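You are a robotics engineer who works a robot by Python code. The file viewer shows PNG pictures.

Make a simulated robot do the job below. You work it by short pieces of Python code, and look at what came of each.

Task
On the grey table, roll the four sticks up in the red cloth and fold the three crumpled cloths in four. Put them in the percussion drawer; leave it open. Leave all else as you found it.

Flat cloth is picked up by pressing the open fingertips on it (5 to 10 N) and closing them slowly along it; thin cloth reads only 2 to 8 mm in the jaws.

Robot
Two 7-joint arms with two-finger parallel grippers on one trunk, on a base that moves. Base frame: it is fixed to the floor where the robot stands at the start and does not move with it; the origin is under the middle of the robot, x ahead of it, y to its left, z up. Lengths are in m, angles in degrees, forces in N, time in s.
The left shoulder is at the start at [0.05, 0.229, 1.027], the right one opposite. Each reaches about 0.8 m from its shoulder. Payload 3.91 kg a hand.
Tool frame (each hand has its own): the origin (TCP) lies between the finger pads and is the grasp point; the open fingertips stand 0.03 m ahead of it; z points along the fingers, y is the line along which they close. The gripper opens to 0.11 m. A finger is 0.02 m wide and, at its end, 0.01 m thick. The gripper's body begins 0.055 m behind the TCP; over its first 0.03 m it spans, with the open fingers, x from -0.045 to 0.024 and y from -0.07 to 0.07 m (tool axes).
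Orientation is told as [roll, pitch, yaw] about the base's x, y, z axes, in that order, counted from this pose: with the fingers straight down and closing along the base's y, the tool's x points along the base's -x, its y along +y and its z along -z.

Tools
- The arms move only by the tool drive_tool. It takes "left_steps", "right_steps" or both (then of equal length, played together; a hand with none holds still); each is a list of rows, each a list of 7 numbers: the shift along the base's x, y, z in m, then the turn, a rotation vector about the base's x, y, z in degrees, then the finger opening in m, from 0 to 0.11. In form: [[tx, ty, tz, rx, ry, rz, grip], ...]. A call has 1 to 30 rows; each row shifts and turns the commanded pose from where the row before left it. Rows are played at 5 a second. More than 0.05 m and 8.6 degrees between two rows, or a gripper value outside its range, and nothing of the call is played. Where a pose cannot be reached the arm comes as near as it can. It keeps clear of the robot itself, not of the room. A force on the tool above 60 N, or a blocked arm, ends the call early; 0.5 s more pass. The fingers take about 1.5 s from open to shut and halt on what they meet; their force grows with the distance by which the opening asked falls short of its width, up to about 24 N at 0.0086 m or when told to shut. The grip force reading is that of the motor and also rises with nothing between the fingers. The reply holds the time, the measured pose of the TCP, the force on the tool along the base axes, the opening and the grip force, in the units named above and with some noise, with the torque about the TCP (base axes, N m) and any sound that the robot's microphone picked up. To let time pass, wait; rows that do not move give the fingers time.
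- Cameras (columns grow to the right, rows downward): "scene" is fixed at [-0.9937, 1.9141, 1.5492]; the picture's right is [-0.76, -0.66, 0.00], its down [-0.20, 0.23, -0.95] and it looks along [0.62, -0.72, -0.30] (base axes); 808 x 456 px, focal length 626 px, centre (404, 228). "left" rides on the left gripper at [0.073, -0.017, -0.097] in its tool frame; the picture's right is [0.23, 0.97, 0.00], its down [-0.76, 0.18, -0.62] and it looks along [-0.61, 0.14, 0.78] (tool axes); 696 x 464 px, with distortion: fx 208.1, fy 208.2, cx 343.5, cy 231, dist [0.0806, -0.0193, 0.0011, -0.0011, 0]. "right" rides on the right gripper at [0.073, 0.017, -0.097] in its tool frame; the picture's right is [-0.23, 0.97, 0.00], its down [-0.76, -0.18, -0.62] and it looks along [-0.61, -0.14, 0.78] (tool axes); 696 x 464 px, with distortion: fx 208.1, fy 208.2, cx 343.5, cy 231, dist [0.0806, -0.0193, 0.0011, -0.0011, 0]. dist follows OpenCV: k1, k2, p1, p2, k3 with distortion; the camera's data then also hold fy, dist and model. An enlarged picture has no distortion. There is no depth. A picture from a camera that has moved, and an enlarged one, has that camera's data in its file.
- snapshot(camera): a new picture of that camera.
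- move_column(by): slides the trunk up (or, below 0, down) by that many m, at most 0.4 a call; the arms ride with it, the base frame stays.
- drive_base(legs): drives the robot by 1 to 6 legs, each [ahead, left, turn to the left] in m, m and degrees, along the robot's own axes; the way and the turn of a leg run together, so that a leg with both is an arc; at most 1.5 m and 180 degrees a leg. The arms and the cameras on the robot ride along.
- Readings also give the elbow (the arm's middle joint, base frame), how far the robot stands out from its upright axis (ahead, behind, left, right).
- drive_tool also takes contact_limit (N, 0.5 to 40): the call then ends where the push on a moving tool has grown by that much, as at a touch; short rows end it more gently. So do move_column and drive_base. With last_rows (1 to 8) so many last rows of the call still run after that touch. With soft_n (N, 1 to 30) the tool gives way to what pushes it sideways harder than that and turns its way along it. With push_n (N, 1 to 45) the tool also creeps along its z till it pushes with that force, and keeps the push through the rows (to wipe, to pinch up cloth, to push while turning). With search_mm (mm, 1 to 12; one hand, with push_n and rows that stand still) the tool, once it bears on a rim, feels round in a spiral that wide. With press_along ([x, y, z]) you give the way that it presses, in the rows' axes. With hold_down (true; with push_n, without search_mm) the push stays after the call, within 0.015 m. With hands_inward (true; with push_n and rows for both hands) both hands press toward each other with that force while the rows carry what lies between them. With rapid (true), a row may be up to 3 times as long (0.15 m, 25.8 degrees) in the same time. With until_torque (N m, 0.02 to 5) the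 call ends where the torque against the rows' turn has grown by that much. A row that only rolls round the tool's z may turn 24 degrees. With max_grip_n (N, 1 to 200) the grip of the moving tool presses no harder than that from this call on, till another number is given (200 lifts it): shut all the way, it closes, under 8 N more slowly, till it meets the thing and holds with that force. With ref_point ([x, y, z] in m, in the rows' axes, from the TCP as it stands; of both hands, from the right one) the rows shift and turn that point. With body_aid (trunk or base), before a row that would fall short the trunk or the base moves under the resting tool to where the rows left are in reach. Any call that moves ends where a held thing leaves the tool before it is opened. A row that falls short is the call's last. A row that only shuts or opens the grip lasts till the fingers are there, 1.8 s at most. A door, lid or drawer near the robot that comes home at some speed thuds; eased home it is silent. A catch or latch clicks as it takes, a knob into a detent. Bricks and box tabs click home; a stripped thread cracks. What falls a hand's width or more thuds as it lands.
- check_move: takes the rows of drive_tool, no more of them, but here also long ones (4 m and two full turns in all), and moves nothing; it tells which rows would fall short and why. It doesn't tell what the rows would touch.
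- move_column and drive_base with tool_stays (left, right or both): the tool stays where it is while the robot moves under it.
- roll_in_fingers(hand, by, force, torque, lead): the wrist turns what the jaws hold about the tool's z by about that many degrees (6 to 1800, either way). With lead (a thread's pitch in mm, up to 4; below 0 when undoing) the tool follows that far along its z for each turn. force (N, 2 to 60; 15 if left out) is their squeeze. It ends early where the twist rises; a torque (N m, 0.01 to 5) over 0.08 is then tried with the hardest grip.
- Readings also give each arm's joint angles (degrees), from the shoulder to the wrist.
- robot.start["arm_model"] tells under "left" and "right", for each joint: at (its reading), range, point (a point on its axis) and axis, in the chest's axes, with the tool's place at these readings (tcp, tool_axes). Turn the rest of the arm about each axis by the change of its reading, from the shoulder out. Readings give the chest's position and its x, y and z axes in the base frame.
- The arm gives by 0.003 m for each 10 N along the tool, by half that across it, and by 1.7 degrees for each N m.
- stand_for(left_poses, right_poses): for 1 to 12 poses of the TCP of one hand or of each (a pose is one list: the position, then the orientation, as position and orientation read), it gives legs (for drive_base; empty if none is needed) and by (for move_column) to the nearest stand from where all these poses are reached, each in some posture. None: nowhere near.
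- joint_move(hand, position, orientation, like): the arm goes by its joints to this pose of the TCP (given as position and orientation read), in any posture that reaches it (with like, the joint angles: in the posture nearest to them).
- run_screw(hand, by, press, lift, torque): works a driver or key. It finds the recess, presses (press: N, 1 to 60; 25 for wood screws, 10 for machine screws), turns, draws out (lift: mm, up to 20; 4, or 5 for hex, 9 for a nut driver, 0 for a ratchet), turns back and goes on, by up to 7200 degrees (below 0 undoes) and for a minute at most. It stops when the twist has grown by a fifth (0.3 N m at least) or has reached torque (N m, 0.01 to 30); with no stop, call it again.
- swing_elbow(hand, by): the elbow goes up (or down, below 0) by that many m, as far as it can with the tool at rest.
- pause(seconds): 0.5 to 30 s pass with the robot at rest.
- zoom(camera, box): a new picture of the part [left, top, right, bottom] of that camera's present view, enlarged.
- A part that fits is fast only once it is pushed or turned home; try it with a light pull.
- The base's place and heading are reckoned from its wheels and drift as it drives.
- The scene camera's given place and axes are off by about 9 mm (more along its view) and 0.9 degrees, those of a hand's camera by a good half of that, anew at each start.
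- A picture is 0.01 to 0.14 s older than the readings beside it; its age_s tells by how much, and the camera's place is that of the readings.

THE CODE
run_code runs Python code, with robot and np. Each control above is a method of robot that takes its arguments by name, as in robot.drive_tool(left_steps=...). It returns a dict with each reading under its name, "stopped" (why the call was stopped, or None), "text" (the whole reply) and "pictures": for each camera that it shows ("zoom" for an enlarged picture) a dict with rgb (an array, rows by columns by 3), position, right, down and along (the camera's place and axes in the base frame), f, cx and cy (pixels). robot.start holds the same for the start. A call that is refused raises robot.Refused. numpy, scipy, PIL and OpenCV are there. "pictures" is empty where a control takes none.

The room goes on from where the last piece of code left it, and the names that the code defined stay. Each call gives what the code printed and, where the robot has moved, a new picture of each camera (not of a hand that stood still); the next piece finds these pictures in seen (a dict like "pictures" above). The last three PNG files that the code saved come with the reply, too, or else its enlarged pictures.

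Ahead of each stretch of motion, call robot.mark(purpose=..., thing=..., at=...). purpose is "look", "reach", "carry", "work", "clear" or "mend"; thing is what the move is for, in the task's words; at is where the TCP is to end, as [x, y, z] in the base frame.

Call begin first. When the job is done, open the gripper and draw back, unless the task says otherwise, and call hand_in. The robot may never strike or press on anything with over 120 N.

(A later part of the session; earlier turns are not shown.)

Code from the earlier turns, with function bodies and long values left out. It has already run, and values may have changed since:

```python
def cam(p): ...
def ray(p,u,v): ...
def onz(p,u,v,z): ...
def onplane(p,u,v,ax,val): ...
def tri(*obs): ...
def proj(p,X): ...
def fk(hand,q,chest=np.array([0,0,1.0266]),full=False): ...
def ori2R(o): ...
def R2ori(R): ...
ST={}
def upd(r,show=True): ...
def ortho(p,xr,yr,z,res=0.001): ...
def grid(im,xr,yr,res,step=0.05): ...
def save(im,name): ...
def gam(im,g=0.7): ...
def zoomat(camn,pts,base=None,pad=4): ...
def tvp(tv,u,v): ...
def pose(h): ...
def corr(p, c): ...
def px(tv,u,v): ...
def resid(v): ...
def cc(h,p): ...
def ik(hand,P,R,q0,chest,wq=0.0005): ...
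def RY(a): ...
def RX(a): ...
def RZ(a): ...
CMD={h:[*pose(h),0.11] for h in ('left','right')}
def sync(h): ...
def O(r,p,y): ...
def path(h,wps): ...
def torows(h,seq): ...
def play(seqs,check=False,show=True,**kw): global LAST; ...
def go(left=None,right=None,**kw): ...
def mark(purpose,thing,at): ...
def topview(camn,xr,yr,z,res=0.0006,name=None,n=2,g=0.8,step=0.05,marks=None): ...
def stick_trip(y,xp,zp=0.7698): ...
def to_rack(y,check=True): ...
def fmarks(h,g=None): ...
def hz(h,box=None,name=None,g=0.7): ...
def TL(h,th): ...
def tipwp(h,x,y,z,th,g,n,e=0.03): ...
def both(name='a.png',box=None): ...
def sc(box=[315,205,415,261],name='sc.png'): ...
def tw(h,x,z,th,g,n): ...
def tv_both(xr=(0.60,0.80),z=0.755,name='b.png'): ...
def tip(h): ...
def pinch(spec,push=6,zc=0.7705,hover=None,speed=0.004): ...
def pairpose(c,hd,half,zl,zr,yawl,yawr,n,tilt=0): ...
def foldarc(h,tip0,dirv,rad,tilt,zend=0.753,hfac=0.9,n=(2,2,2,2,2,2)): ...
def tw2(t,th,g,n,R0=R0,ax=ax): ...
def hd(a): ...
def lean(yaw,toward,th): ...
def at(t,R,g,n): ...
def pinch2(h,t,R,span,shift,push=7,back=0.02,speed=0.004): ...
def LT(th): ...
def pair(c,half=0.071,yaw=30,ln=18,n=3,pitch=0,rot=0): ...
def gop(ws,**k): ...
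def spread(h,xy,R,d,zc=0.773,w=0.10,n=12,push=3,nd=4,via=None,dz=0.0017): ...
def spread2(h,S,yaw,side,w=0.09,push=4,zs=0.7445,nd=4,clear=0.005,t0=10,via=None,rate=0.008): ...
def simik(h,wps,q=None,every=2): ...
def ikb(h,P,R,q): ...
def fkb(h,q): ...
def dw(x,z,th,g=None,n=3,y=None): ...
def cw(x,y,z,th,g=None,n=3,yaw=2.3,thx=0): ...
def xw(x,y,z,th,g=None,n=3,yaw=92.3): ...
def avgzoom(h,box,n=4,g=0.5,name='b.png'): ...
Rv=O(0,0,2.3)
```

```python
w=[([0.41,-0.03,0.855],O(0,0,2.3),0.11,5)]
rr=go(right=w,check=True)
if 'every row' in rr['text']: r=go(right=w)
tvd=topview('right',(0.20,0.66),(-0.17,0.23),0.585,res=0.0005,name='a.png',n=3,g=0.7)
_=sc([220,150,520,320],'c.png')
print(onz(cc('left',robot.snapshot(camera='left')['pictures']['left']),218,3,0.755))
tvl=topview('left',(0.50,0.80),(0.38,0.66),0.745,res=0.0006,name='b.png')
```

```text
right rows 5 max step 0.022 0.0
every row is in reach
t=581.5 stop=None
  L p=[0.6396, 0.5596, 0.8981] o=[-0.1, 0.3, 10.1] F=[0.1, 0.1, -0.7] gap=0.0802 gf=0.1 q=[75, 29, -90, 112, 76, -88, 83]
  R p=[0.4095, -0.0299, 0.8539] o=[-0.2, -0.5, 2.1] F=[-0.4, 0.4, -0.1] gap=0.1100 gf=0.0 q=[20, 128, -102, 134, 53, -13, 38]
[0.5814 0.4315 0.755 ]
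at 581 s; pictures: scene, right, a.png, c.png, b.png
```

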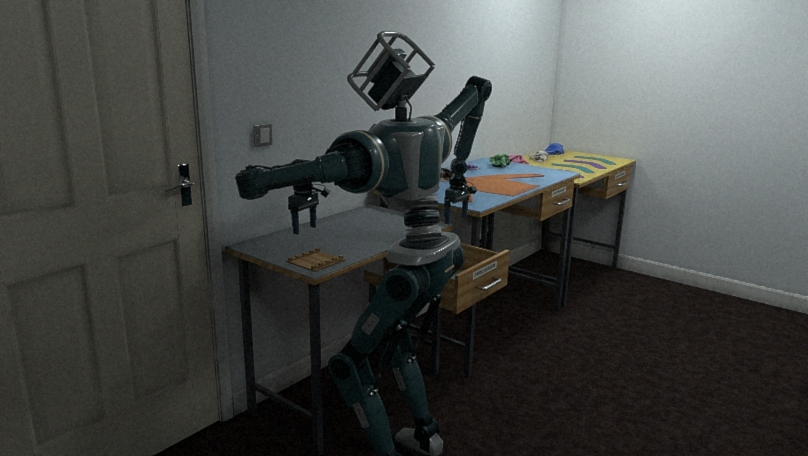

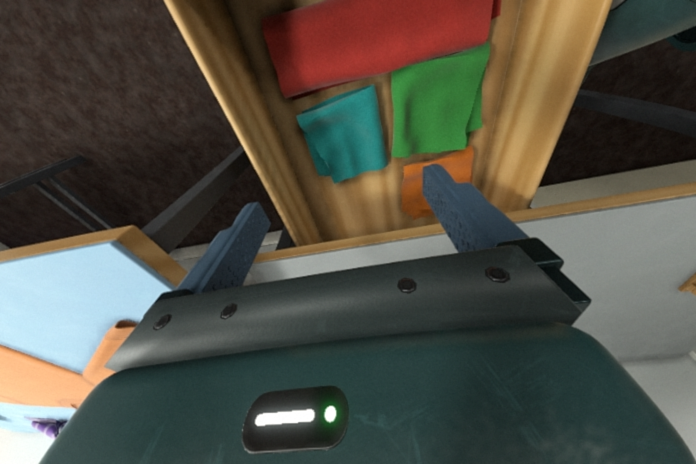

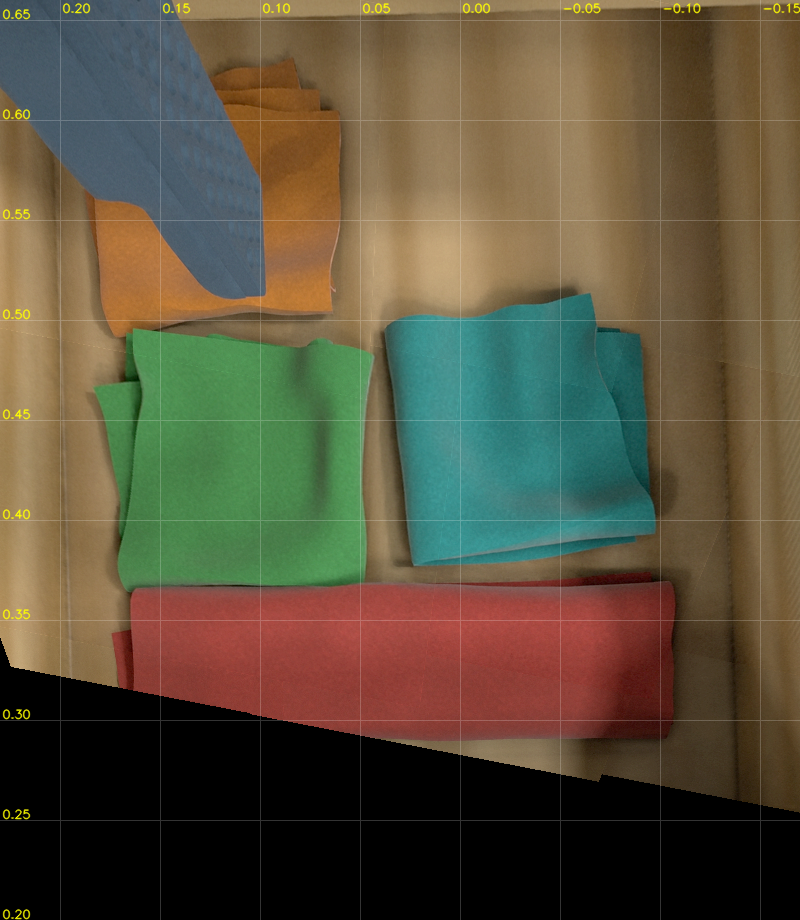

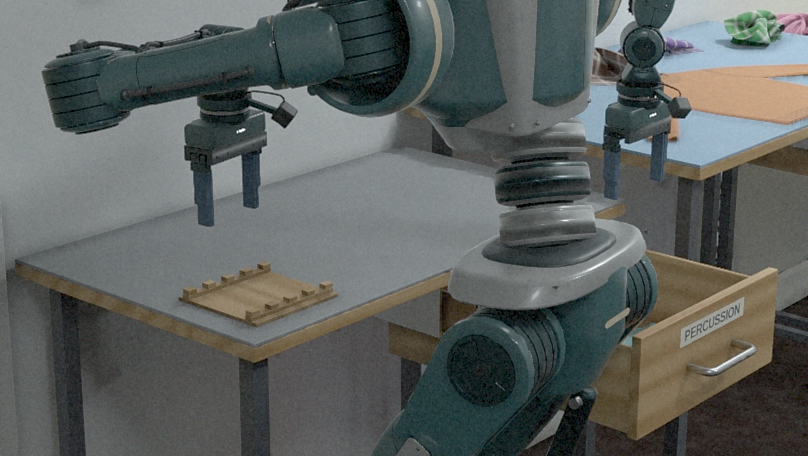

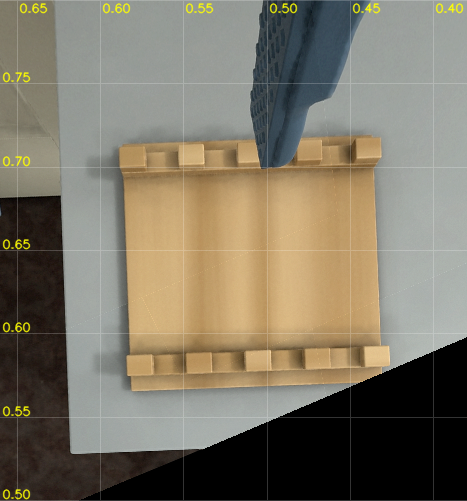

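Request:
hand_in()

```text
Handed in.
```

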